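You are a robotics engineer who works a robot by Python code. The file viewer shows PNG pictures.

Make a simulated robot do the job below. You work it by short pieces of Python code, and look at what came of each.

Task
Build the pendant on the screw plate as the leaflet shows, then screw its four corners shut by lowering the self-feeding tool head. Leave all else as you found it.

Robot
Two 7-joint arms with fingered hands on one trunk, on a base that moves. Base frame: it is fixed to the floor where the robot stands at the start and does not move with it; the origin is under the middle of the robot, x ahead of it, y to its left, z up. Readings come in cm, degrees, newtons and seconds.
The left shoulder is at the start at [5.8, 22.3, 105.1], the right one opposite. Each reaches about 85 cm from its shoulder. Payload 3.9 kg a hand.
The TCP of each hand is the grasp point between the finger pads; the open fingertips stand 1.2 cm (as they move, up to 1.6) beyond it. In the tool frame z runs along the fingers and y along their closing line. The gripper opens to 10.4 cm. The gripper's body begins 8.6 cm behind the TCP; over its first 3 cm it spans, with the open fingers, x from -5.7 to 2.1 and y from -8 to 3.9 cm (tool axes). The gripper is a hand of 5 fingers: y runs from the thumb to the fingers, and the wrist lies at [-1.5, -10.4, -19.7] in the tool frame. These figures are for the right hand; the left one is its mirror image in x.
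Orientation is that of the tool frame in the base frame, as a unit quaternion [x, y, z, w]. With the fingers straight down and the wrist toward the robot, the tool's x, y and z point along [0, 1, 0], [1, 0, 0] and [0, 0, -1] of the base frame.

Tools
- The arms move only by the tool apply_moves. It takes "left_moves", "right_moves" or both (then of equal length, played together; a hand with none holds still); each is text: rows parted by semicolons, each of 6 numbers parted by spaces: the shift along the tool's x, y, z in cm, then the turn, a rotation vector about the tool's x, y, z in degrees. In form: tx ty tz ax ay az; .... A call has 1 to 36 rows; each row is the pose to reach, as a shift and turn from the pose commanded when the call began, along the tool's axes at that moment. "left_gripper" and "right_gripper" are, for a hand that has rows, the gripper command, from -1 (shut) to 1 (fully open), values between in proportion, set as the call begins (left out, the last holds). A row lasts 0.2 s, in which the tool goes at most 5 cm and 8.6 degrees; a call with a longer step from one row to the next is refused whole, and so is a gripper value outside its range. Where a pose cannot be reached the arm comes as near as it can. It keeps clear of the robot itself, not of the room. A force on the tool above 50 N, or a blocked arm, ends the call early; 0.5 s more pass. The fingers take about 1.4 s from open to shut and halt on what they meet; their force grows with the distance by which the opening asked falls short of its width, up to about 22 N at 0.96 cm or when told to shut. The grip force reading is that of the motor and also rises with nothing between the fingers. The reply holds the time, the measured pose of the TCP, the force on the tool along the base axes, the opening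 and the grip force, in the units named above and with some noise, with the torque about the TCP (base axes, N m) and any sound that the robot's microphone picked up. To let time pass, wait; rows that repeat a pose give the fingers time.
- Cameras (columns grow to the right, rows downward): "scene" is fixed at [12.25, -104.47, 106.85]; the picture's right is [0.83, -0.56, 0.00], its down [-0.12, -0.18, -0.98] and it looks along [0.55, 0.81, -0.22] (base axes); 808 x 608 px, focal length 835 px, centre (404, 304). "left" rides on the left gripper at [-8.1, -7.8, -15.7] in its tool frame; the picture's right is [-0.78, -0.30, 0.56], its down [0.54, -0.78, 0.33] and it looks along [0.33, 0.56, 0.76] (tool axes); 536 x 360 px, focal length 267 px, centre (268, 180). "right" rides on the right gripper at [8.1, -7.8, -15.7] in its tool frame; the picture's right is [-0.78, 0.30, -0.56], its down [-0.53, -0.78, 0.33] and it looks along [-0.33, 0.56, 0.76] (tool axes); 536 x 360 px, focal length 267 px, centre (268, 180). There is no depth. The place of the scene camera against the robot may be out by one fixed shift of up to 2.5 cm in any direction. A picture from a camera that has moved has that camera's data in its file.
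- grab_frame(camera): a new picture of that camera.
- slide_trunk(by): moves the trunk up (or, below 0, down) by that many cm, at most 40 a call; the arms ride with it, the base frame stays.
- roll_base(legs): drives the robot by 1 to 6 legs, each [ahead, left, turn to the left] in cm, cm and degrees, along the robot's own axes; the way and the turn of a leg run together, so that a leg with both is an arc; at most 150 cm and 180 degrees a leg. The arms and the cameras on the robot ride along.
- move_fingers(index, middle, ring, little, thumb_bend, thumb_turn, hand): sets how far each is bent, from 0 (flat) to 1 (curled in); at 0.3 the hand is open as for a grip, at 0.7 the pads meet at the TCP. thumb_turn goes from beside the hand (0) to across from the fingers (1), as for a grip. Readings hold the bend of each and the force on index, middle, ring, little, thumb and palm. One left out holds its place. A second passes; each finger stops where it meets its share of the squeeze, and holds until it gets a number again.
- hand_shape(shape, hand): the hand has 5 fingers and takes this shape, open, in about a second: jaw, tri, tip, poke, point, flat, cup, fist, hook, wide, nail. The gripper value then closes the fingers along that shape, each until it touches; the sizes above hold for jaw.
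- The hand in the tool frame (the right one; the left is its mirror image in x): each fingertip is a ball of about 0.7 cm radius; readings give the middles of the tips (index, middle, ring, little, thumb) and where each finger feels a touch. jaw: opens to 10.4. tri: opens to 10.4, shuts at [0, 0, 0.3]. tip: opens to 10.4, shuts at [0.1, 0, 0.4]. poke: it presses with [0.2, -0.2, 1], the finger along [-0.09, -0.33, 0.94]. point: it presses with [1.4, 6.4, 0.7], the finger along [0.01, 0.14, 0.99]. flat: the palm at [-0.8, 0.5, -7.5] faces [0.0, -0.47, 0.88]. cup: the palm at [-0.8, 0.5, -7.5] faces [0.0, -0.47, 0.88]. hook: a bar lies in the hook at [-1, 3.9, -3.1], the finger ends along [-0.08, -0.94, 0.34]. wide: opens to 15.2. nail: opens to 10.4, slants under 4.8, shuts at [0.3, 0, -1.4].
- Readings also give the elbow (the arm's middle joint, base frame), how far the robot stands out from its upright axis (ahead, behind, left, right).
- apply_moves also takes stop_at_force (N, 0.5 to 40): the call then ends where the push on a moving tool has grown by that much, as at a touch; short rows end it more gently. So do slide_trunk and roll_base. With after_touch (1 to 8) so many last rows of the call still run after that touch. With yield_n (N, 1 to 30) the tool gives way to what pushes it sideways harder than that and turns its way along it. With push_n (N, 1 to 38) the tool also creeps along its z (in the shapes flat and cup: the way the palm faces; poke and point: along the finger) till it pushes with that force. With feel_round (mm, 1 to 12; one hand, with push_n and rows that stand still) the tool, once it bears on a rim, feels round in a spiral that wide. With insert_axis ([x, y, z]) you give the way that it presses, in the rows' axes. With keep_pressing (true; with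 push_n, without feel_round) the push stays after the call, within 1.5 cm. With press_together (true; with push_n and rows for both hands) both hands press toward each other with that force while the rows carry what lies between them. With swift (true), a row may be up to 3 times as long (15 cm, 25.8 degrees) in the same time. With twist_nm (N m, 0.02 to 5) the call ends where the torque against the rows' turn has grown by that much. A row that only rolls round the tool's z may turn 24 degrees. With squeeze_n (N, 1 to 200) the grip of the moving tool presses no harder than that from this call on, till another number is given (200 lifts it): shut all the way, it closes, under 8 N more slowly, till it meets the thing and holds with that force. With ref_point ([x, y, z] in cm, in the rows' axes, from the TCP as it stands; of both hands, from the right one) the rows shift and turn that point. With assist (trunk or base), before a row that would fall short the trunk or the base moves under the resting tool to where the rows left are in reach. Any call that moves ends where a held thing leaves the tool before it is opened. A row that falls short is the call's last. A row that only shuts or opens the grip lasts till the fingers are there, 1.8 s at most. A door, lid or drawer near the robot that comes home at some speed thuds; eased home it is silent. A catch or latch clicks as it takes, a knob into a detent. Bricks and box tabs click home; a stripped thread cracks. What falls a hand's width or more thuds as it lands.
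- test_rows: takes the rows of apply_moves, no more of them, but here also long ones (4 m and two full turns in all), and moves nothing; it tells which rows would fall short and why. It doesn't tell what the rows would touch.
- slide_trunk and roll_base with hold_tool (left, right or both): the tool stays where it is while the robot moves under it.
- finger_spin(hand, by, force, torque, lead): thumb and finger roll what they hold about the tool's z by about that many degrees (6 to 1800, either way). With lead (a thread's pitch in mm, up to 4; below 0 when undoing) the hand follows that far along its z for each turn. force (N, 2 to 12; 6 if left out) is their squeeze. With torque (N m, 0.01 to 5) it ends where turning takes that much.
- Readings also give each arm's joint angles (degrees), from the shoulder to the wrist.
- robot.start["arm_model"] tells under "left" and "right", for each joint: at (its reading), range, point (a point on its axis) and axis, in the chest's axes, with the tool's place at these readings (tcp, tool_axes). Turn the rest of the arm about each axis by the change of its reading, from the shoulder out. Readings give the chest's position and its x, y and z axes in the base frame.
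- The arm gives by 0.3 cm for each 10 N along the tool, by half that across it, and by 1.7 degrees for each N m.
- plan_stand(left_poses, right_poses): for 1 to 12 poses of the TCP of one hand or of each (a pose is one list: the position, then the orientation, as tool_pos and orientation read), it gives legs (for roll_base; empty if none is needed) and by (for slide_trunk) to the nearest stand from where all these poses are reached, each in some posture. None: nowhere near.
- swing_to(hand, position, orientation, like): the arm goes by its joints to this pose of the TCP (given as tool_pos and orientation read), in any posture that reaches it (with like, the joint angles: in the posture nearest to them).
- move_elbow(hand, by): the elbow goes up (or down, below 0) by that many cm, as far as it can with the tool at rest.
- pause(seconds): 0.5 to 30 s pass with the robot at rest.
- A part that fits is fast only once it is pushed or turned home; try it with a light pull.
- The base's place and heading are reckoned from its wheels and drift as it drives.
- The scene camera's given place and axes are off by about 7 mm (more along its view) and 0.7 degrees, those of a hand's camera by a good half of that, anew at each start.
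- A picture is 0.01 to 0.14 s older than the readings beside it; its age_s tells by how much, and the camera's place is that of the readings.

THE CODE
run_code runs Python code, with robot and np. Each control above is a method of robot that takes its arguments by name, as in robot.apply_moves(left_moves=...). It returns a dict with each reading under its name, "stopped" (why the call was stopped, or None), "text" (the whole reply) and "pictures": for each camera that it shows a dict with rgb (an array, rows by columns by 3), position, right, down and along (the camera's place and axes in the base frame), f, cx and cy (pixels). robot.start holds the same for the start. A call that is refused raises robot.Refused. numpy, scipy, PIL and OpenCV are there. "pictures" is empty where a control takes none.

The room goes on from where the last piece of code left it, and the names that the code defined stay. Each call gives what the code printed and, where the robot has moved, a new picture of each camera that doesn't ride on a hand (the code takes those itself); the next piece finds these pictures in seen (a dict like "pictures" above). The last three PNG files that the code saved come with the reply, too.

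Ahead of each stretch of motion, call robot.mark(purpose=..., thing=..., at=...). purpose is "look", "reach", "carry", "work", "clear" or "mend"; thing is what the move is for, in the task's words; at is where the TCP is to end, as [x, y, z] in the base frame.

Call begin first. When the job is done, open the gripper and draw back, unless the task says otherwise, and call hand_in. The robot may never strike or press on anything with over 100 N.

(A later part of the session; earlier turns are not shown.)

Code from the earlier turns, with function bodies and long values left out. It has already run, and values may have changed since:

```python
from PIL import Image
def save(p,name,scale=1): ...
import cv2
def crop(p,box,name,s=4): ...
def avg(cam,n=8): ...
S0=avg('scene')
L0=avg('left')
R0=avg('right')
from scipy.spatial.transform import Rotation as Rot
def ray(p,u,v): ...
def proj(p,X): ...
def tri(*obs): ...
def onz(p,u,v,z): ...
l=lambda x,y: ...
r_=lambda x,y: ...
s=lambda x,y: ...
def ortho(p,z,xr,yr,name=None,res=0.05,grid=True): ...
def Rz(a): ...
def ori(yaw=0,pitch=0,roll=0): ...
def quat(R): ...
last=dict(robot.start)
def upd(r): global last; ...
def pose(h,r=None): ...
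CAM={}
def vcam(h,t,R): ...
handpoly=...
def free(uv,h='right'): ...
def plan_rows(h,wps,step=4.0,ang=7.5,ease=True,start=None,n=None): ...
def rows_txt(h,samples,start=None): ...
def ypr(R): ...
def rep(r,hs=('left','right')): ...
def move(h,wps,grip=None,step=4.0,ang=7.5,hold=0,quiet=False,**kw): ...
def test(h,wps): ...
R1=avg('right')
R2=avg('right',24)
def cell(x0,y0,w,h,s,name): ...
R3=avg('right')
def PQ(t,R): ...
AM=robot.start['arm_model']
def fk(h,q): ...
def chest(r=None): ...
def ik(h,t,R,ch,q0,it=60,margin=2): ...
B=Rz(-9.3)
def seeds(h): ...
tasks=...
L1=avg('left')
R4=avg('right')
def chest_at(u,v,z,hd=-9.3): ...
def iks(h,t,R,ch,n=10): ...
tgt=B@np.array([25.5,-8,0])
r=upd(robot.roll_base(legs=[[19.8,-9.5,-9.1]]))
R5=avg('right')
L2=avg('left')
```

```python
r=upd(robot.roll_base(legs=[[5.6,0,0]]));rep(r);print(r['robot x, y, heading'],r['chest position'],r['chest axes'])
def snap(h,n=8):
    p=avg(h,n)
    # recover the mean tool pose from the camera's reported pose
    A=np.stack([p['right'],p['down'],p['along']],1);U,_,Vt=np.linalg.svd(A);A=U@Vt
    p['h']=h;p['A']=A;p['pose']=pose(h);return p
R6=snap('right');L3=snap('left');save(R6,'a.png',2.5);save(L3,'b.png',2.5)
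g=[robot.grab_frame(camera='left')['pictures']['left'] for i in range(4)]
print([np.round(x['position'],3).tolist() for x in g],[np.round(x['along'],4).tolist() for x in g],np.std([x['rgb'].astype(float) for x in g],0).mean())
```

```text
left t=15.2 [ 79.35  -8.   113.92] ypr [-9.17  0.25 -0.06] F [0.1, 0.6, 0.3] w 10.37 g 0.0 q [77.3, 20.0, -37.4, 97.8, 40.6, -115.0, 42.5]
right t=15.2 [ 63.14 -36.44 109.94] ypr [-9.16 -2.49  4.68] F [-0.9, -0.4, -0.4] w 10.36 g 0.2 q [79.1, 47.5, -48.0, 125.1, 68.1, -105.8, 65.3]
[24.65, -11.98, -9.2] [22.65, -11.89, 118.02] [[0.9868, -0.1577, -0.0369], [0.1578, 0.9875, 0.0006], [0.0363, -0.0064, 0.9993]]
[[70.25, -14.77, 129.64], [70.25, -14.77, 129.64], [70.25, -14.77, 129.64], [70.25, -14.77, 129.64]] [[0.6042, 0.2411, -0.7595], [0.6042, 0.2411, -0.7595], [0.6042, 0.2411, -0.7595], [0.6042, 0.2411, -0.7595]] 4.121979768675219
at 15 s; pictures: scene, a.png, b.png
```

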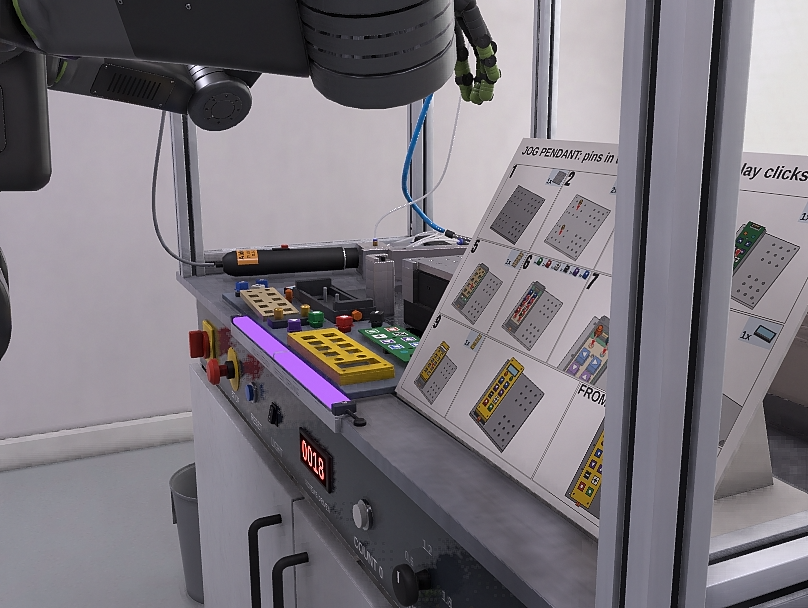

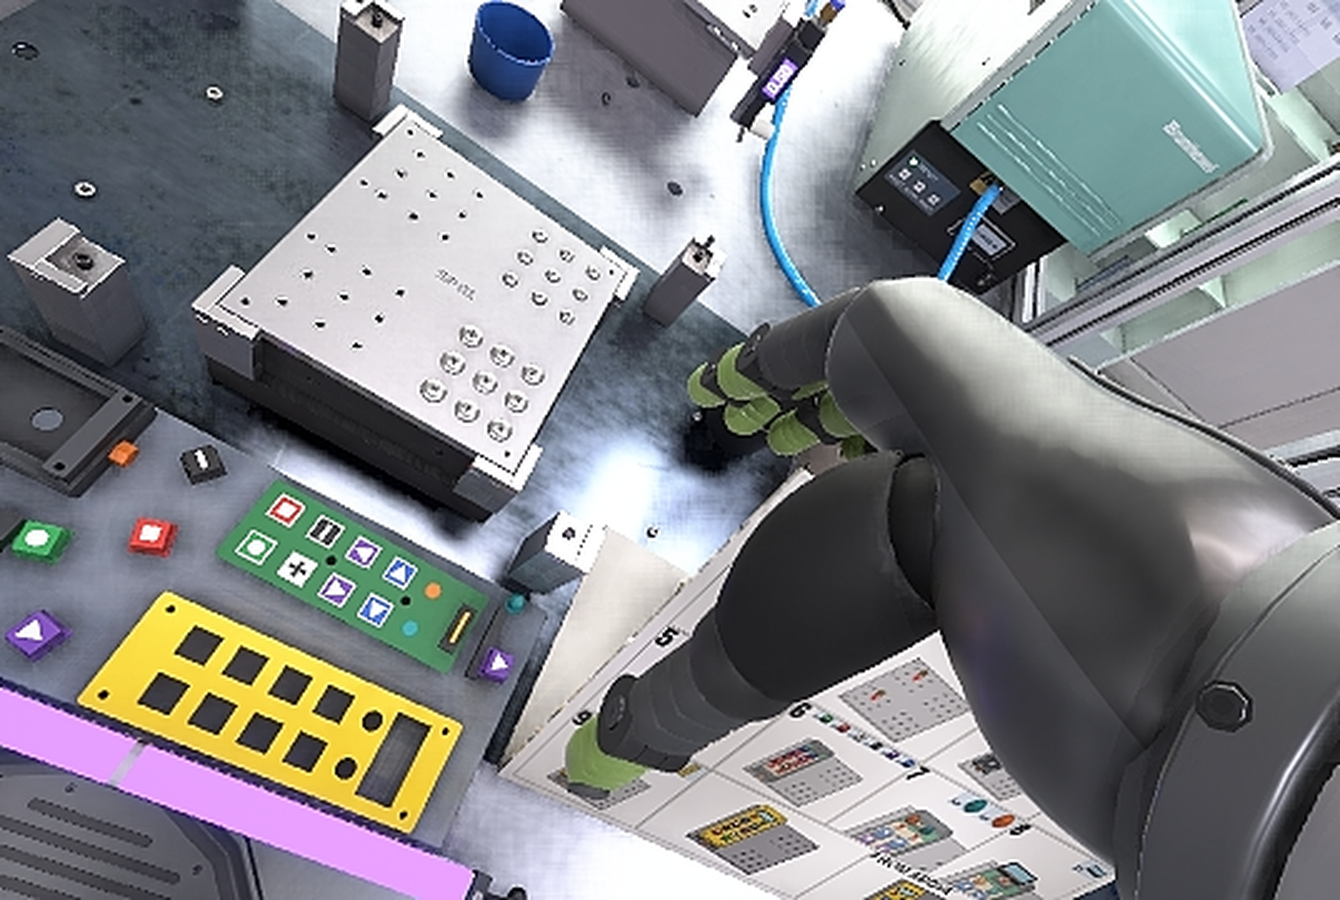

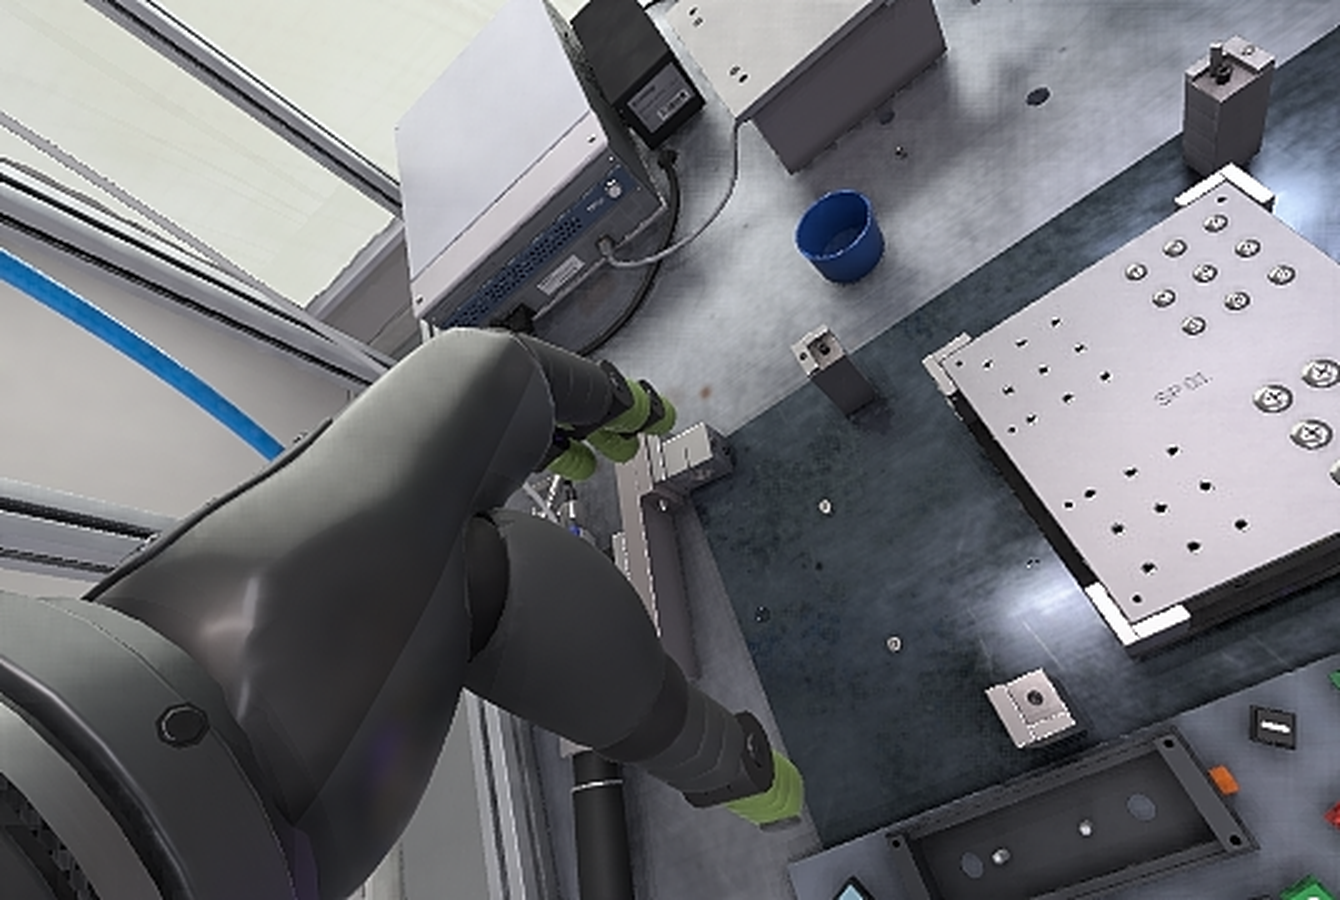

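```python
B=Rz(-9.2)
def orth(A):
    U,_,Vt=np.linalg.svd(A);return U@Vt
V={}
raw=dict(R0=R0,R1=R1,R2=R2,R3=R3,R4=R4,R5=R5,R6=R6,L0=L0,L1=L1,L2=L2,L3=L3,S0=S0)
R0['pose']=pose('right',robot.start);L0['pose']=pose('left',robot.start)
# nominal mounts from all views
for h,c in (('left','L'),('right','R')):
    ts=[];As=[]
    for k,p in raw.items():
        if k[0]==c:
            t,R=p['pose'];ts.append(R.T@(p['position']-t));As.append(R.T@np.stack([p['right'],p['down'],p['along']],1))
    print(np.array(ts),np.mean(As,0).T.round(4).tolist())
    CAM[h]=(np.mean(ts,0),orth(np.mean(As,0)))
def mkview(p,h,stand):
    return dict(rgb=p['rgb'],h=h,stand=stand,c0=B.T@np.array(p['position']),A0=B.T@orth(np.stack([p['right'],p['down'],p['along']],1)),f=p['f'],cx=p['cx'],cy=p['cy'])
COR={'left':np.zeros(6),'right':np.zeros(6),'scene':np.zeros(6)}   # camera-frame shift (cm), rotvec (deg)
STD={0:np.zeros(3),1:np.zeros(3),2:np.zeros(3)}
def apply(v,cor=None,std=None):
    cor=(cor or COR)[v['h']];sd=(std or STD)[v['stand']]
    c=v['c0']+v['A0']@cor[:3];A=v['A0']@Rot.from_rotvec(cor[3:6],degrees=True).as_matrix()
    if sd.any():
        Z=Rz(sd[2]);o=np.array([70,-5,0.]);c=Z@(c-o)+o+[sd[0],sd[1],0];A=Z@A
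    v.update(position=c,right=A[:,0],down=A[:,1],along=A[:,2]);return v
for k,p in raw.items():
    V[k]=apply(mkview(p,{'L':'left','R':'right','S':'scene'}[k[0]],{'R5':1,'L2':1,'R6':2,'L3':2,'S0':2}.get(k,0)))
print(tri((V['R6'],344/2.5,297/2.5),(V['L3'],1161/2.5,508/2.5)),tri((V['R6'],432/2.5,195/2.5),(V['L3'],1044/2.5,370/2.5)))
ortho(V['R6'],90,(74,99),(-26,0),'a.png',res=0.025)
ortho(V['R4'],83,(54,76),(-32,24),'b.png',res=0.035)
ortho(V['R5'],83,(54,76),(-32,10),'c.png',res=0.03)
```

```text
[[ -8.21  -7.72 -15.84]
 [ -8.02  -7.76 -15.87]
 [ -8.17  -7.8  -15.88]
 [ -8.15  -7.84 -15.75]] [[-0.7752, -0.2974, 0.5573], [0.536, -0.7766, 0.3312], [0.3343, 0.5555, 0.7614]]
[[  8.1   -7.58 -15.77]
 [  8.11  -7.58 -15.49]
 [  8.27  -7.62 -15.56]
 [  8.07  -7.58 -15.72]
 [  8.13  -7.62 -15.71]
 [  8.16  -7.71 -15.82]
 [  8.17  -7.62 -15.95]] [[-0.7761, 0.2965, -0.5566], [-0.535, -0.7768, 0.3321], [-0.3339, 0.5556, 0.7615]]
(array([80.89, -9.73, 91.29]), [3.7, 3.9]) (array([90.24, -9.79, 91.35]), [3.4, 3.8])
at 15 s; pictures: a.png, b.png, c.png
```

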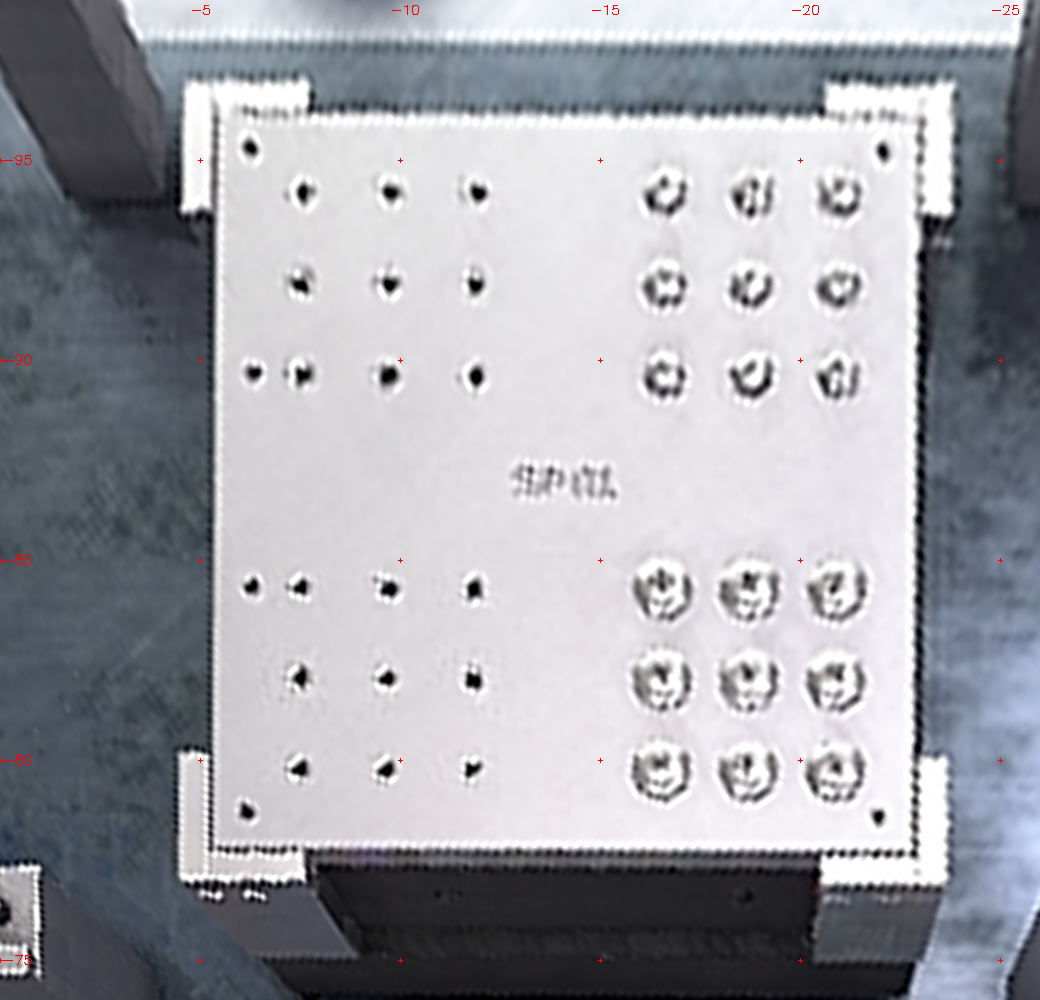

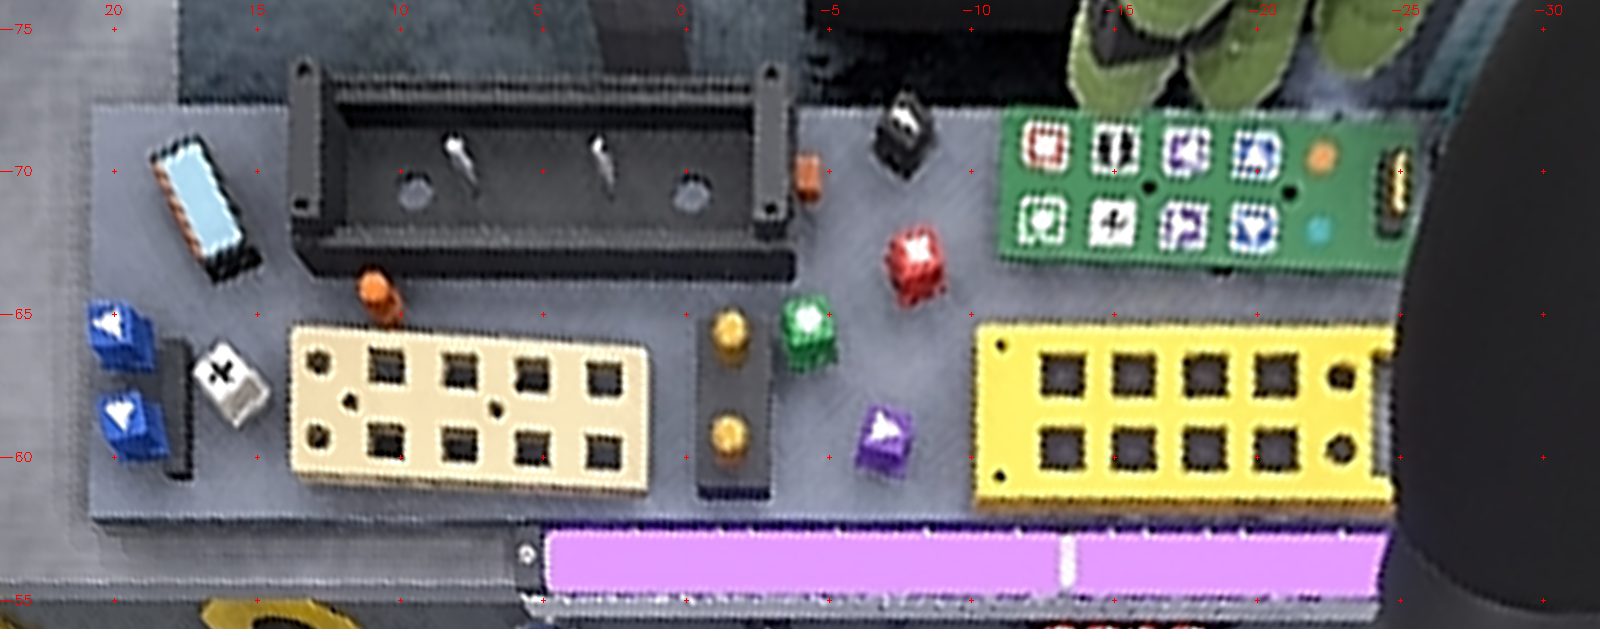

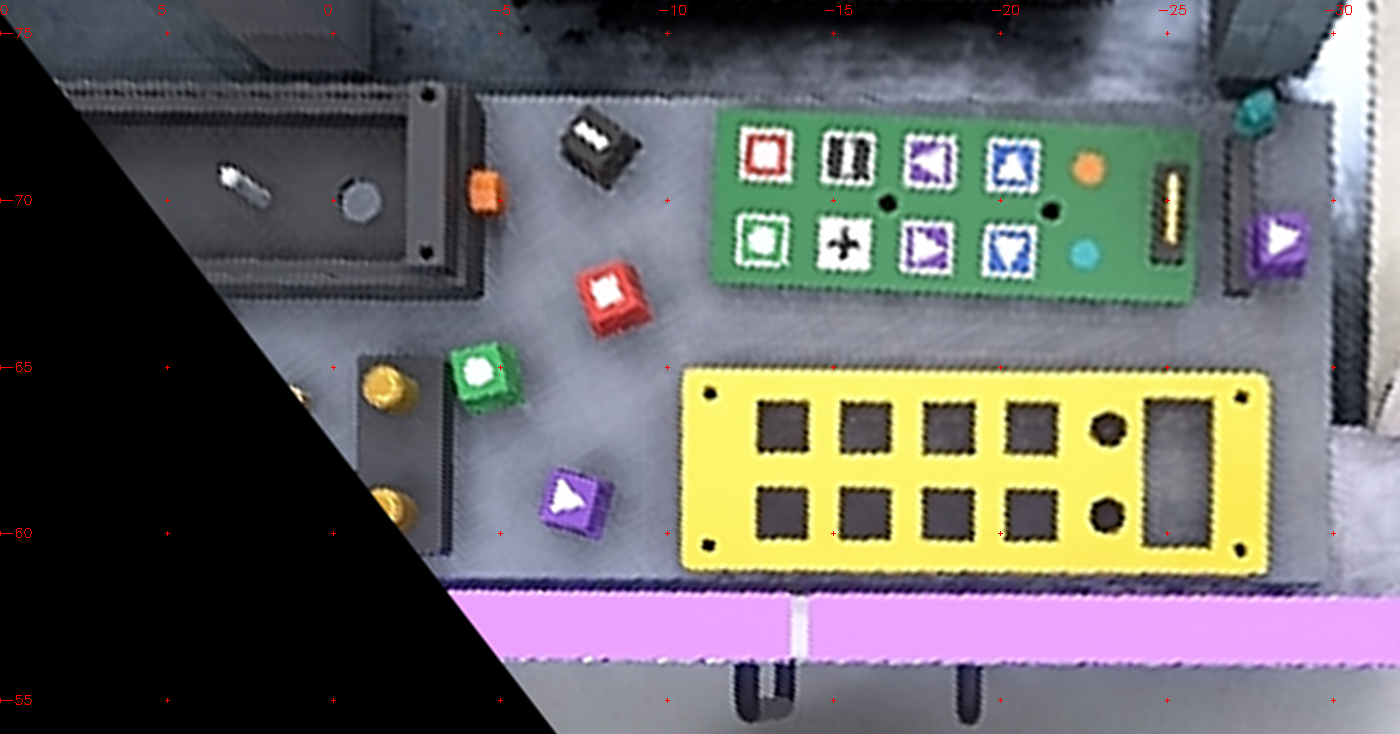

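```python
from scipy.optimize import least_squares
from scipy import ndimage as ndi
def patch(v,X,half,res=0.025,ang=0):
    n=int(round(half/res));g=np.arange(-n,n+1)*res
    a,b=np.meshgrid(-g,-g,indexing='ij');ca,sa=np.cos(np.radians(ang)),np.sin(np.radians(ang))
    Pn=np.stack([X[0]+a*ca-b*sa,X[1]+a*sa+b*ca,np.full_like(a,X[2])],-1)
    uv=proj(v,Pn).astype(np.float32)
    return cv2.remap(v['rgb'],uv[...,0]-0.5,uv[...,1]-0.5,cv2.INTER_LINEAR).astype(float),Pn,uv
def visible(v,X,m=4):
    if (np.array(X)-v['position'])@v['along']<3: return False
    u,w=proj(v,X);Hh,Ww=v['rgb'].shape[:2]
    if not(m<u<Ww-m and m<w<Hh-m): return False
    if v['h']=='scene' or v.get('nomask'): return True
    if v['h']=='left': u=536-u
    return cv2.pointPolygonTest(handpoly,(float(u),float(w)),True)<-5
def blob(v,X,kind,rad,search):
    im,Pn,uv=patch(v,X,search+rad*2.2,res=0.03)
    g={'dark':lambda:-im.mean(2),'white':lambda:im.min(2),'orange':lambda:im[...,0]-im[...,1],'teal':lambda:im[...,2]}[kind]()
    s=rad/0.03
    dog=ndi.gaussian_filter(g,s*0.6)-ndi.gaussian_filter(g,s*1.5)
    D=np.linalg.norm(Pn[...,:2]-np.array(X[:2]),axis=-1)
    i=np.unravel_index(np.argmax(np.where(D<=search,dog,-1e9)),D.shape)
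    if D[i]>search-0.04 or dog[i]<3: return None
    c=Pn[i]
    for it in range(3):
        D=np.linalg.norm(Pn[...,:2]-c[:2],axis=-1)
        bg=np.median(g[(D>rad*1.45)&(D<rad*1.9)]);pk=g[D<rad].max()
        w=np.clip(g-bg-0.25*(pk-bg),0,0.6*(pk-bg))*(D<rad*1.5)
        if w.sum()<=0: return None
        c=(Pn*w[...,None]).sum((0,1))/w.sum()
    return proj(v,c)
F={}
def seed(name,v,x,y,z0,z,kind,rad):
    u=proj(V[v],[x,y,z0]);F[name]=dict(X=onz(V[v],u[0],u[1],z),kind=kind,rad=rad,obs={})
for i,x in enumerate([79.8,82.05,84.3,89.65,91.9,94.2]):
    for j,y in enumerate([-7.52,-9.7,-11.87]): seed(f'p{i}{j}','R6',x,y,90,90.8,'dark',0.22)
for n,(x,y) in dict(pa=(78.75,-6.17),pb=(78.6,-21.95),pc=(95.3,-6.25),pd=(95.25,-22.07)).items(): seed(n,'R6',x,y,90,90.8,'dark',0.2)
for n,(x,y,z,k,r) in dict(y1=(64.2,-11.3,83.5,'dark',.2),y2=(59.65,-11.27,83.5,'dark',.2),y3=(64.1,-27.25,83.5,'dark',.2),y4=(59.5,-27.2,83.5,'dark',.2),y5=(63.15,-23.25,83.5,'dark',.5),y6=(60.55,-23.2,83.5,'dark',.5),
    gO=(70.95,-22.65,82.8,'orange',.45),gT=(68.4,-22.5,82.8,'teal',.45),g1=(69.9,-16.62,82.8,'dark',.27),g2=(69.7,-21.5,82.8,'dark',.27),
    kG=(64.9,-4.35,84,'white',.45),kR=(67.3,-8.15,84,'white',.5),kP=(61.1,-6.95,84,'white',.42),kK=(72,-7.7,84,'white',.35),kP2=(68.85,-28.45,84,'white',.42),
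    s1=(73.15,-2.85,84.8,'dark',.22),s2=(68.45,-2.8,84.8,'dark',.22),peg1=(70.7,3.15,84.7,'white',.22)).items(): seed(n,'R5',x,y,83,z,k,r)
for n,(x,y,z,k,r) in dict(b1=(61.95,11.75,83,'dark',.27),b2=(61.65,6.6,83,'dark',.27),b3=(63.35,12.85,83,'dark',.42),b4=(60.7,12.87,83,'dark',.42),
    kB1=(64.65,20.1,84,'white',.42),kB2=(61.55,19.8,84,'white',.42),s3=(73.5,13.35,84.8,'dark',.22),s4=(68.8,13.45,84.8,'dark',.22),peg2=(70.9,8.1,84.7,'white',.22)).items(): seed(n,'R4',x,y,83,z,k,r)
for n,(u,w) in dict(w1=(263,54),w2=(148,138)).items(): F[n]=dict(X=onz(V['R5'],u/2.5,w/2.5,81.2),kind='white',rad=0.45,obs={})
def detect(views,search,names=None):
    for n,f in F.items():
        if names and n not in names: continue
        for k in views:
            f['obs'].pop(k,None)
            if visible(V[k],f['X']):
                o=blob(V[k],f['X'],f['kind'],f['rad'],search)
                if o is not None: f['obs'][k]=o
def BA(prior=(0.4,0.4),sig=0.3,verbose=True,stands=(0,1)):
    names=[n for n in F if len(F[n]['obs'])>=2];vs=sorted({k for n in names for k in F[n]['obs']})
    idx={k:[i for i,n in enumerate(names) if k in F[n]['obs']] for k in vs}
    ob={k:np.array([F[names[i]]['obs'][k] for i in idx[k]]) for k in vs}
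    ns=len(stands);o=18+3*ns
    x0=np.r_[COR['left'],COR['right'],COR['scene'],np.ravel([STD[s] for s in stands]),np.ravel([F[n]['X'] for n in names])]
    def res(x,split=False):
        cor=dict(left=x[:6],right=x[6:12],scene=x[12:18]);std=dict(STD)
        for i,s in enumerate(stands): std[s]=x[18+3*i:21+3*i]
        X=x[o:].reshape(-1,3);out={}
        for k in vs: out[k]=(proj(apply(V[k],cor,std),X[idx[k]])-ob[k])
        if split: return out
        return np.concatenate([e.ravel()/sig for e in out.values()]+[x[:12]/np.tile(np.repeat(prior,3),2),x[12:18]/[1.5,1.5,1.5,.7,.7,.7],x[18:o]/0.5])
    s=least_squares(res,x0,loss='soft_l1',f_scale=1.0,x_scale='jac',max_nfev=60)
    x=s.x;COR.update(left=x[:6],right=x[6:12],scene=x[12:18])
    for i,st in enumerate(stands): STD[st]=x[18+3*i:21+3*i]
    for n,X in zip(names,x[o:].reshape(-1,3)): F[n]['X']=X
    out=res(x,True)
    for v in V.values(): apply(v)
    if verbose:
        print({k:(len(e),round(float(np.median(np.linalg.norm(e,axis=1))),2)) for k,e in out.items()});print(COR,STD)
        try: print('sd',np.sqrt(np.diag(np.linalg.inv(s.jac.T@s.jac)))[:12])
        except Exception as e: pass
    return {(names[i],k):float(np.linalg.norm(e)) for k in vs for i,e in zip(idx[k],out[k])}
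vs=['R0','R4','R5','R6','L0','L1','L2','L3']
detect(vs,0.9);BA();detect(vs,0.6);BA();detect(vs,0.35);e=BA()
```

```text
{'L0': (10, 0.9), 'L1': (12, 1.74), 'L2': (13, 1.31), 'L3': (9, 1.49), 'R0': (32, 0.38), 'R4': (24, 1.32), 'R5': (42, 0.43), 'R6': (41, 0.35)}
{'left': array([-1.05,  3.3 ,  0.77,  0.13, -1.65, -1.34]), 'right': array([ 0.08,  0.28, -0.63,  1.68, -2.94, -1.34]), 'scene': array([-0., -0.,  0., -0.,  0., -0.])} {0: array([-0.49, -0.78, -0.55]), 1: array([ 0.04, -0.3 , -0.12]), 2: array([0., 0., 0.])}
sd [0.65 0.58 0.57 0.25 0.39 0.35 0.4  0.51 0.61 0.29 0.3  0.43]
{'L0': (7, 0.43), 'L1': (10, 0.8), 'L2': (16, 0.62), 'L3': (14, 0.99), 'R0': (27, 0.3), 'R4': (20, 0.43), 'R5': (42, 0.37), 'R6': (40, 0.35)}
{'left': array([-2.1 ,  2.65,  0.48,  0.21, -0.64, -0.74]), 'right': array([ 0.41,  0.16, -1.65,  1.49, -2.69, -0.76]), 'scene': array([ 0., -0.,  0., -0.,  0.,  0.])} {0: array([-0.2 , -0.59, -0.52]), 1: array([ 0.1 , -0.21, -0.12]), 2: array([0., 0., 0.])}
sd [0.59 0.65 0.53 0.22 0.24 0.32 0.6  0.42 0.57 0.22 0.27 0.37]
{'L0': (7, 0.3), 'L1': (7, 0.27), 'L2': (15, 0.33), 'L3': (11, 0.76), 'R0': (25, 0.27), 'R4': (15, 0.34), 'R5': (39, 0.32), 'R6': (41, 0.36)}
{'left': array([-1.96,  2.85,  0.64, -0.13, -1.02, -1.04]), 'right': array([ 0.29,  0.22, -1.62,  1.62, -2.89, -0.96]), 'scene': array([ 0., -0.,  0., -0., -0.,  0.])} {0: array([-0.38, -0.63, -0.46]), 1: array([ 0.08, -0.24, -0.12]), 2: array([0., 0., 0.])}
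sd [0.67 0.64 0.59 0.22 0.29 0.33 0.51 0.46 0.65 0.25 0.32 0.41]
at 15 s; pictures: none, as the robot has not moved
```

```python
for k in COR: COR[k]=np.zeros(6)
for k in STD: STD[k]=np.zeros(3)
for v in V.values(): apply(v)
def BA(prior=(0.35,0.4),sig=0.3,verbose=True,stands=(0,1),FF=None,sp=0.5):
    FF=FF or F
    names=[n for n in FF if len(FF[n]['obs'])>=2];vs=sorted({k for n in names for k in FF[n]['obs']})
    idx={k:[i for i,n in enumerate(names) if k in FF[n]['obs']] for k in vs}
    ob={k:np.array([FF[names[i]]['obs'][k] for i in idx[k]]) for k in vs}
    ns=len(stands);o=18+3*ns
    x0=np.r_[COR['left'],COR['right'],COR['scene'],np.ravel([STD[s] for s in stands]),np.ravel([FF[n]['X'] for n in names])]
    def res(x,split=False):
        cor=dict(left=x[:6],right=x[6:12],scene=x[12:18]);std=dict(STD)
        for i,s in enumerate(stands): std[s]=x[18+3*i:21+3*i]
        X=x[o:].reshape(-1,3);out={}
        for k in vs: out[k]=(proj(apply(V[k],cor,std),X[idx[k]])-ob[k])
        if split: return out
        e=np.concatenate([e.ravel()/sig for e in out.values()]);e=np.sign(e)*np.sqrt(4*np.log1p(e*e/4))
        return np.concatenate([e,x[:12]/np.tile(np.repeat(prior,3),2),x[12:18]/[1.5,1.5,1.5,.7,.7,.7],x[18:o]/sp])
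    s=least_squares(res,x0,x_scale='jac',max_nfev=60)
    x=s.x;COR.update(left=x[:6],right=x[6:12],scene=x[12:18])
    for i,st in enumerate(stands): STD[st]=x[18+3*i:21+3*i]
    for n,X in zip(names,x[o:].reshape(-1,3)): FF[n]['X']=X
    out=res(x,True)
    for v in V.values(): apply(v)
    if verbose:
        print({k:(len(e),round(float(np.median(np.linalg.norm(e,axis=1))),2)) for k,e in out.items()});print(COR,STD)
        try: print('sd',np.sqrt(np.diag(np.linalg.inv(s.jac.T@s.jac)))[:12])
        except Exception as e: pass
    return {(names[i],k):float(np.linalg.norm(e)) for k in vs for i,e in zip(idx[k],out[k])}
man=dict(
 pa=dict(R6=(245,302),L3=(1137,598),R5=(307,235),L2=(1065,508),L1=(1199,91),R1=(181/6*2.5*2.667,0)),
 p11=dict(R6=(344,297),L3=(1161,508),R5=(394,235),L2=(1089,427),L1=(1192,41)),
 p41=dict(R6=(432,195),L3=(1044,370),R5=(471,147),L2=(989,309)),
 pd=dict(R6=(611,272),L3=(1221,199),R5=(634,230),L2=(1150,149)),
 s1=dict(R6=(128,399),L3=(1168,743),R5=(198,326),L2=(1098,643),L1=(1204,231),R4=(595,297),L0=((200+1144/4)*2.5,146/4*2.5),R0=(706/3.5*2.5,186/3.5*2.5)),
 s2=dict(R6=(59,465),L3=(1234,840),R5=(139,384),L2=(1153,724),L1=(1247,286),R4=(563,336),L0=((200+1234/4)*2.5,238/4*2.5),R0=(641/3.5*2.5,229/3.5*2.5)),
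 w2=dict(R6=(85,188),L3=(894,644),R5=(148,138),L2=(857,575),L1=(967,234),R4=(549,161),L0=((200+687/4)*2.5,213/4*2.5)),
 w1=dict(R6=(214,93),L3=(825,506),R5=(263,54),L2=(796,453),L1=(918,145),R4=(613,108),L0=((200+600/4)*2.5,63/4*2.5)),
 b2=dict(L1=(1120,445),R4=(404,301),L0=((200+974/4)*2.5,580/4*2.5),R0=(330/3.5*2.5,125/3.5*2.5)),
 kG=dict(R6=(36,538),R5=(121,448),L2=(1224,780),L1=(1306,321),R4=(551,373),R0=(613/3.5*2.5,296/3.5*2.5)),
 y1=dict(R6=(170,609),R5=(239,519),R4=(614,437),R0=(727/3.5*2.5,423/3.5*2.5),R1=(60,538)),
 y3=dict(R6=(445,731),R5=(488,642),R0=(984/3.5*2.5,660/3.5*2.5),R1=(357,700)),
 gO=dict(R6=(432,591),R5=(474,515),R4=(752,466),R0=(969/3.5*2.5,510/3.5*2.5),R1=(331,596)))
del man['pa']['R1']
M={n:dict(obs={k:np.array(u)/2.5 for k,u in o.items()}) for n,o in man.items()}
for n,f in M.items(): f['X'],e=tri(*[(V[k],*u) for k,u in f['obs'].items()]);print(n,f['X'],e)
BA(sig=2,FF=M);e=BA(sig=0.5,FF=M);print(sorted(e.items(),key=lambda x:-x[1])[:6]);print({n:f['X'] for n,f in M.items()})
```

```text
pa [78.   -6.09 89.35] [6.8, 4.0, 5.1, 3.6, 6.8]
p11 [81.99 -9.22 88.28] [6.2, 9.8, 5.1, 7.5, 14.2]
p41 [90.31 -9.73 90.93] [4.5, 2.6, 2.0, 4.3]
pd [ 93.88 -21.81  90.3 ] [4.5, 2.4, 1.4, 4.1]
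s1 [71.94 -3.36 84.21] [7.5, 4.4, 5.3, 4.1, 5.0, 2.4, 8.0, 3.2]
s2 [67.38 -3.29 84.06] [8.7, 4.8, 5.6, 4.3, 5.5, 0.9, 6.9, 3.6]
w2 [83.1   7.75 80.86] [7.2, 3.5, 5.2, 3.0, 3.5, 3.1, 5.3]
w1 [94.91  7.67 80.68] [6.1, 3.0, 4.9, 2.6, 3.3, 3.0, 4.7]
b2 [60.63  6.41 83.78] [2.5, 2.9, 5.0, 4.8]
kG [64.26 -4.5  83.62] [6.7, 4.2, 6.2, 6.8, 1.5, 2.1]
y1 [ 64.31 -11.04  82.76] [2.5, 1.4, 1.0, 1.0, 2.6]
y3 [ 64.26 -27.11  82.76] [1.4, 1.4, 1.3, 1.2]
gO [ 71.25 -22.52  82.31] [1.2, 0.9, 0.8, 1.1, 1.5]
{'L0': (5, 0.32), 'L1': (8, 0.57), 'L2': (9, 0.62), 'L3': (8, 0.51), 'R0': (7, 0.5), 'R1': (3, 0.63), 'R4': (8, 0.43), 'R5': (12, 0.41), 'R6': (12, 0.52)}
{'left': array([-0.38, -0.24, -0.05,  0.4 , -0.13, -0.02]), 'right': array([-0.05,  0.46, -0.07, -0.19,  0.03, -0.31]), 'scene': array([ 0., -0., -0.,  0., -0., -0.])} {0: array([ 0.29, -0.28, -0.2 ]), 1: array([ 0.09, -0.07,  0.04]), 2: array([0., 0., 0.])}
sd [0.29 0.29 0.26 0.3  0.31 0.28 0.28 0.29 0.22 0.3  0.3  0.28]
{'L0': (5, 0.5), 'L1': (8, 0.47), 'L2': (9, 0.32), 'L3': (8, 0.41), 'R0': (7, 0.38), 'R1': (3, 0.19), 'R4': (8, 0.2), 'R5': (12, 0.42), 'R6': (12, 0.48)}
{'left': array([-0.59, -0.32, -0.34,  0.33, -0.17,  0.16]), 'right': array([-0.15,  0.74, -0.28,  0.14,  0.03, -0.05]), 'scene': array([-0., -0.,  0.,  0., -0., -0.])} {0: array([ 0.35, -0.22, -0.23]), 1: array([ 0.09, -0.07, -0.02]), 2: array([0., 0., 0.])}
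sd [0.24 0.24 0.14 0.16 0.16 0.16 0.22 0.24 0.11 0.18 0.17 0.16]
[(('p11', 'L1'), 18.858323204402144), (('pd', 'R5'), 2.7312107132081285), (('s2', 'R4'), 2.1075212061562225), (('y3', 'R5'), 1.2975599318836082), (('kG', 'R5'), 0.9332707692771992), (('s2', 'R6'), 0.8753692180674829)]
{'pa': array([78.27, -6.08, 89.22]), 'p11': array([81.61, -9.63, 89.27]), 'p41': array([91.58, -9.7 , 89.35]), 'pd': array([ 94.89, -22.16,  89.38]), 's1': array([72.18, -3.46, 84.1 ]), 's2': array([67.57, -3.37, 84.05]), 'w2': array([83.36,  7.71, 81.12]), 'w1': array([95.14,  7.58, 81.09]), 'b2': array([61.63,  6.39, 82.66]), 'kG': array([64.28, -4.64, 83.36]), 'y1': array([ 63.74, -11.44,  82.86]), 'y3': array([ 63.68, -27.39,  82.74]), 'gO': array([ 70.62, -22.85,  82.38])}
at 15 s; pictures: none, as the robot has not moved
```

```python
F={}
def seed(name,v,x,y,z0,z,kind,rad):
    v0=apply(dict(V[v]),{k:np.zeros(6) for k in COR},{k:np.zeros(3) for k in STD})
    u=proj(v0,[x,y,z0]);F[name]=dict(X=onz(V[v],u[0],u[1],z),kind=kind,rad=rad,obs={})
for i,x in enumerate([79.8,82.05,84.3,89.65,91.9,94.2]):
    for j,y in enumerate([-7.52,-9.7,-11.87]): seed(f'p{i}{j}','R6',x,y,90,89.3,'dark',0.22)
for n,(x,y) in dict(pa=(78.75,-6.17),pb=(78.6,-21.95),pc=(95.3,-6.25),pd=(95.25,-22.07)).items(): seed(n,'R6',x,y,90,89.3,'dark',0.2)
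for n,(x,y,z,k,r) in dict(y1=(64.2,-11.3,82.8,'dark',.2),y2=(59.65,-11.27,82.8,'dark',.2),y3=(64.1,-27.25,82.8,'dark',.2),y4=(59.5,-27.2,82.8,'dark',.2),y5=(63.15,-23.25,82.8,'dark',.5),y6=(60.55,-23.2,82.8,'dark',.5),
    gO=(70.95,-22.65,82.4,'orange',.45),gT=(68.4,-22.5,82.4,'teal',.45),g1=(69.9,-16.62,82.4,'dark',.27),g2=(69.7,-21.5,82.4,'dark',.27),
    kG=(64.9,-4.35,83.4,'white',.45),kR=(67.3,-8.15,83.4,'white',.5),kP=(61.1,-6.95,83.4,'white',.42),kK=(72,-7.7,83.4,'white',.35),kP2=(68.85,-28.45,83.4,'white',.42),
    s1=(73.15,-2.85,84.1,'dark',.22),s2=(68.45,-2.8,84.1,'dark',.22)).items(): seed(n,'R5',x,y,83,z,k,r)
for n,(x,y,z,k,r) in dict(b1=(61.95,11.75,82.6,'dark',.27),b2=(61.65,6.6,82.6,'dark',.27),b3=(63.35,12.85,82.6,'dark',.42),b4=(60.7,12.87,82.6,'dark',.42),
    kB1=(64.65,20.1,83.4,'white',.42),kB2=(61.55,19.8,83.4,'white',.42),s3=(73.5,13.35,84.1,'dark',.22),s4=(68.8,13.45,84.1,'dark',.22)).items(): seed(n,'R4',x,y,83,z,k,r)
for n in ('w1','w2'): F[n]=dict(X=M[n]['X'],kind='white',rad=0.45,obs={})
detect(vs,0.5);BA();detect(vs+['R1','R3'],0.45);e=BA()
for (n,k),x in e.items():
    if x>1.0: del F[n]['obs'][k]
e=BA()
for n,f in F.items(): print(n,f['X'],len(f['obs']),end=' | ')
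```

```text
{'L0': (12, 0.29), 'L1': (21, 0.2), 'L2': (30, 0.4), 'L3': (27, 0.31), 'R0': (36, 0.15), 'R4': (42, 0.2), 'R5': (41, 0.47), 'R6': (41, 0.3)}
{'left': array([-0.2 , -0.35,  0.48,  0.07, -0.23,  0.19]), 'right': array([-0.58,  1.03,  0.69,  0.48, -0.08, -0.06]), 'scene': array([ 0., -0.,  0.,  0., -0., -0.])} {0: array([ 0.3 , -0.32, -0.17]), 1: array([ 0.1 , -0.11,  0.01]), 2: array([0., 0., 0.])}
sd [0.22 0.23 0.22 0.09 0.09 0.12 0.23 0.24 0.2  0.1  0.08 0.13]
{'L0': (11, 0.26), 'L1': (21, 0.16), 'L2': (30, 0.41), 'L3': (27, 0.32), 'R0': (35, 0.14), 'R1': (11, 0.71), 'R3': (2, 4.62), 'R4': (41, 0.2), 'R5': (41, 0.44), 'R6': (41, 0.31)}
{'left': array([ 0.18, -0.55,  0.47, -0.14, -0.26, -0.06]), 'right': array([-0.23,  1.1 ,  0.91,  0.49, -0.12, -0.45]), 'scene': array([-0.,  0., -0.,  0.,  0., -0.])} {0: array([ 0.18, -0.49, -0.19]), 1: array([ 0.11, -0.14,  0.01]), 2: array([0., 0., 0.])}
sd [0.15 0.16 0.08 0.07 0.08 0.08 0.16 0.14 0.06 0.1  0.08 0.07]
{'L0': (11, 0.23), 'L1': (21, 0.17), 'L2': (30, 0.42), 'L3': (27, 0.33), 'R0': (35, 0.12), 'R1': (6, 0.28), 'R4': (41, 0.21), 'R5': (41, 0.44), 'R6': (41, 0.3)}
{'left': array([ 0.28, -0.27,  0.56, -0.12, -0.28, -0.08]), 'right': array([-0.47,  1.31,  0.97,  0.51, -0.11, -0.45]), 'scene': array([ 0., -0., -0.,  0.,  0.,  0.])} {0: array([ 0.14, -0.44, -0.2 ]), 1: array([ 0.11, -0.14,  0.01]), 2: array([0., 0., 0.])}
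sd [0.17 0.22 0.09 0.08 0.08 0.09 0.22 0.17 0.07 0.1  0.08 0.08]
p00 [79.4  -7.63 88.02] 7 | p01 [79.4  -9.84 88.03] 7 | p02 [ 79.39 -12.03  88.03] 7 | p10 [81.71 -7.64 88.04] 7 | p11 [81.69 -9.83 88.07] 7 | p12 [ 81.69 -12.02  88.04] 6 | p20 [83.97 -7.63 88.07] 7 | p21 [83.99 -9.83 88.05] 6 | p22 [ 83.98 -12.    88.05] 6 | p30 [89.37 -7.61 88.08] 6 | p31 [89.39 -9.79 88.07] 6 | p32 [ 89.37 -12.01  88.09] 6 | p40 [91.6  -7.59 88.15] 7 | p41 [91.67 -9.79 88.08] 7 | p42 [ 91.64 -11.98  88.11] 7 | p50 [93.92 -7.6  88.12] 7 | p51 [93.95 -9.78 88.12] 7 | p52 [ 93.97 -11.99  88.1 ] 6 | pa [78.26 -6.34 88.1 ] 7 | pb [ 78.35 -22.35  88.03] 3 | pc [94.92 -6.3  88.27] 5 | pd [ 95.04 -22.25  88.2 ] 6 | y1 [ 63.89 -11.75  81.34] 4 | y2 [ 59.28 -11.77  81.31] 4 | y3 [ 63.94 -27.8   81.32] 3 | y4 [ 59.32 -27.8   81.32] 3 | y5 [ 62.92 -23.79  81.31] 3 | y6 [ 60.32 -23.78  81.3 ] 3 | gO [ 71.14 -23.22  80.09] 2 | gT [ 68.29 -23.07  80.96] 3 | g1 [ 69.78 -17.03  80.98] 4 | g2 [ 69.61 -22.01  80.97] 3 | kG [64.32 -5.   82.06] 6 | kR [66.74 -8.76 82.02] 5 | kP [60.55 -7.62 82.01] 4 | kK [71.29 -8.3  82.14] 7 | kP2 [ 68.78 -29.    80.95] 2 | s1 [72.17 -3.71 82.82] 8 | s2 [67.59 -3.71 82.8 ] 8 | b1 [61.53 10.93 81.86] 3 | b2 [61.52  6.01 81.34] 4 | b3 [62.83 12.02 81.95] 3 | b4 [60.24 12.03 81.9 ] 3 | kB1 [64.07 19.16 82.11] 3 | kB2 [61.06 18.85 82.01] 3 | s3 [72.21 12.26 82.89] 5 | s4 [67.65 12.27 82.87] 4 | w1 [94.91  7.45 80.03] 6 | w2 [83.25  7.5  79.85] 7 |
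at 15 s; pictures: none, as the robot has not moved
```

```python
import matplotlib
```

```text
Traceback (most recent call last):
  File "code29", line 2, in <module>
    import matplotlib
ModuleNotFoundError: No module named 'matplotlib'
at 15 s; pictures: none, as the robot has not moved
```

```python
def resplot(keys,name,mag=30,FF=None):
    FF=FF or F;ims=[]
    for k in keys:
        im=(V[k]['rgb']*0.6).astype(np.uint8).copy()
        for n,f in FF.items():
            if k in f['obs'] and len(f['obs'])>1:
                o=f['obs'][k];e=o-proj(V[k],f['X'])
                cv2.circle(im,tuple(o.astype(int).tolist()),2,(0,255,0),1);cv2.line(im,tuple(o.astype(int).tolist()),tuple((o+e*mag).astype(int).tolist()),(255,255,0),1)
        cv2.putText(im,k,(5,350),0,0.8,(255,0,0),2);ims.append(im)
    while len(ims)%3: ims.append(ims[0]*0)
    Image.fromarray(np.vstack([np.hstack(ims[i:i+3]) for i in range(0,len(ims),3)])).save(name)
resplot(['R0','R1','R4','R5','R6','L0','L1','L2','L3'],'a.png')
```

```text
at 15 s; pictures: a.png
```

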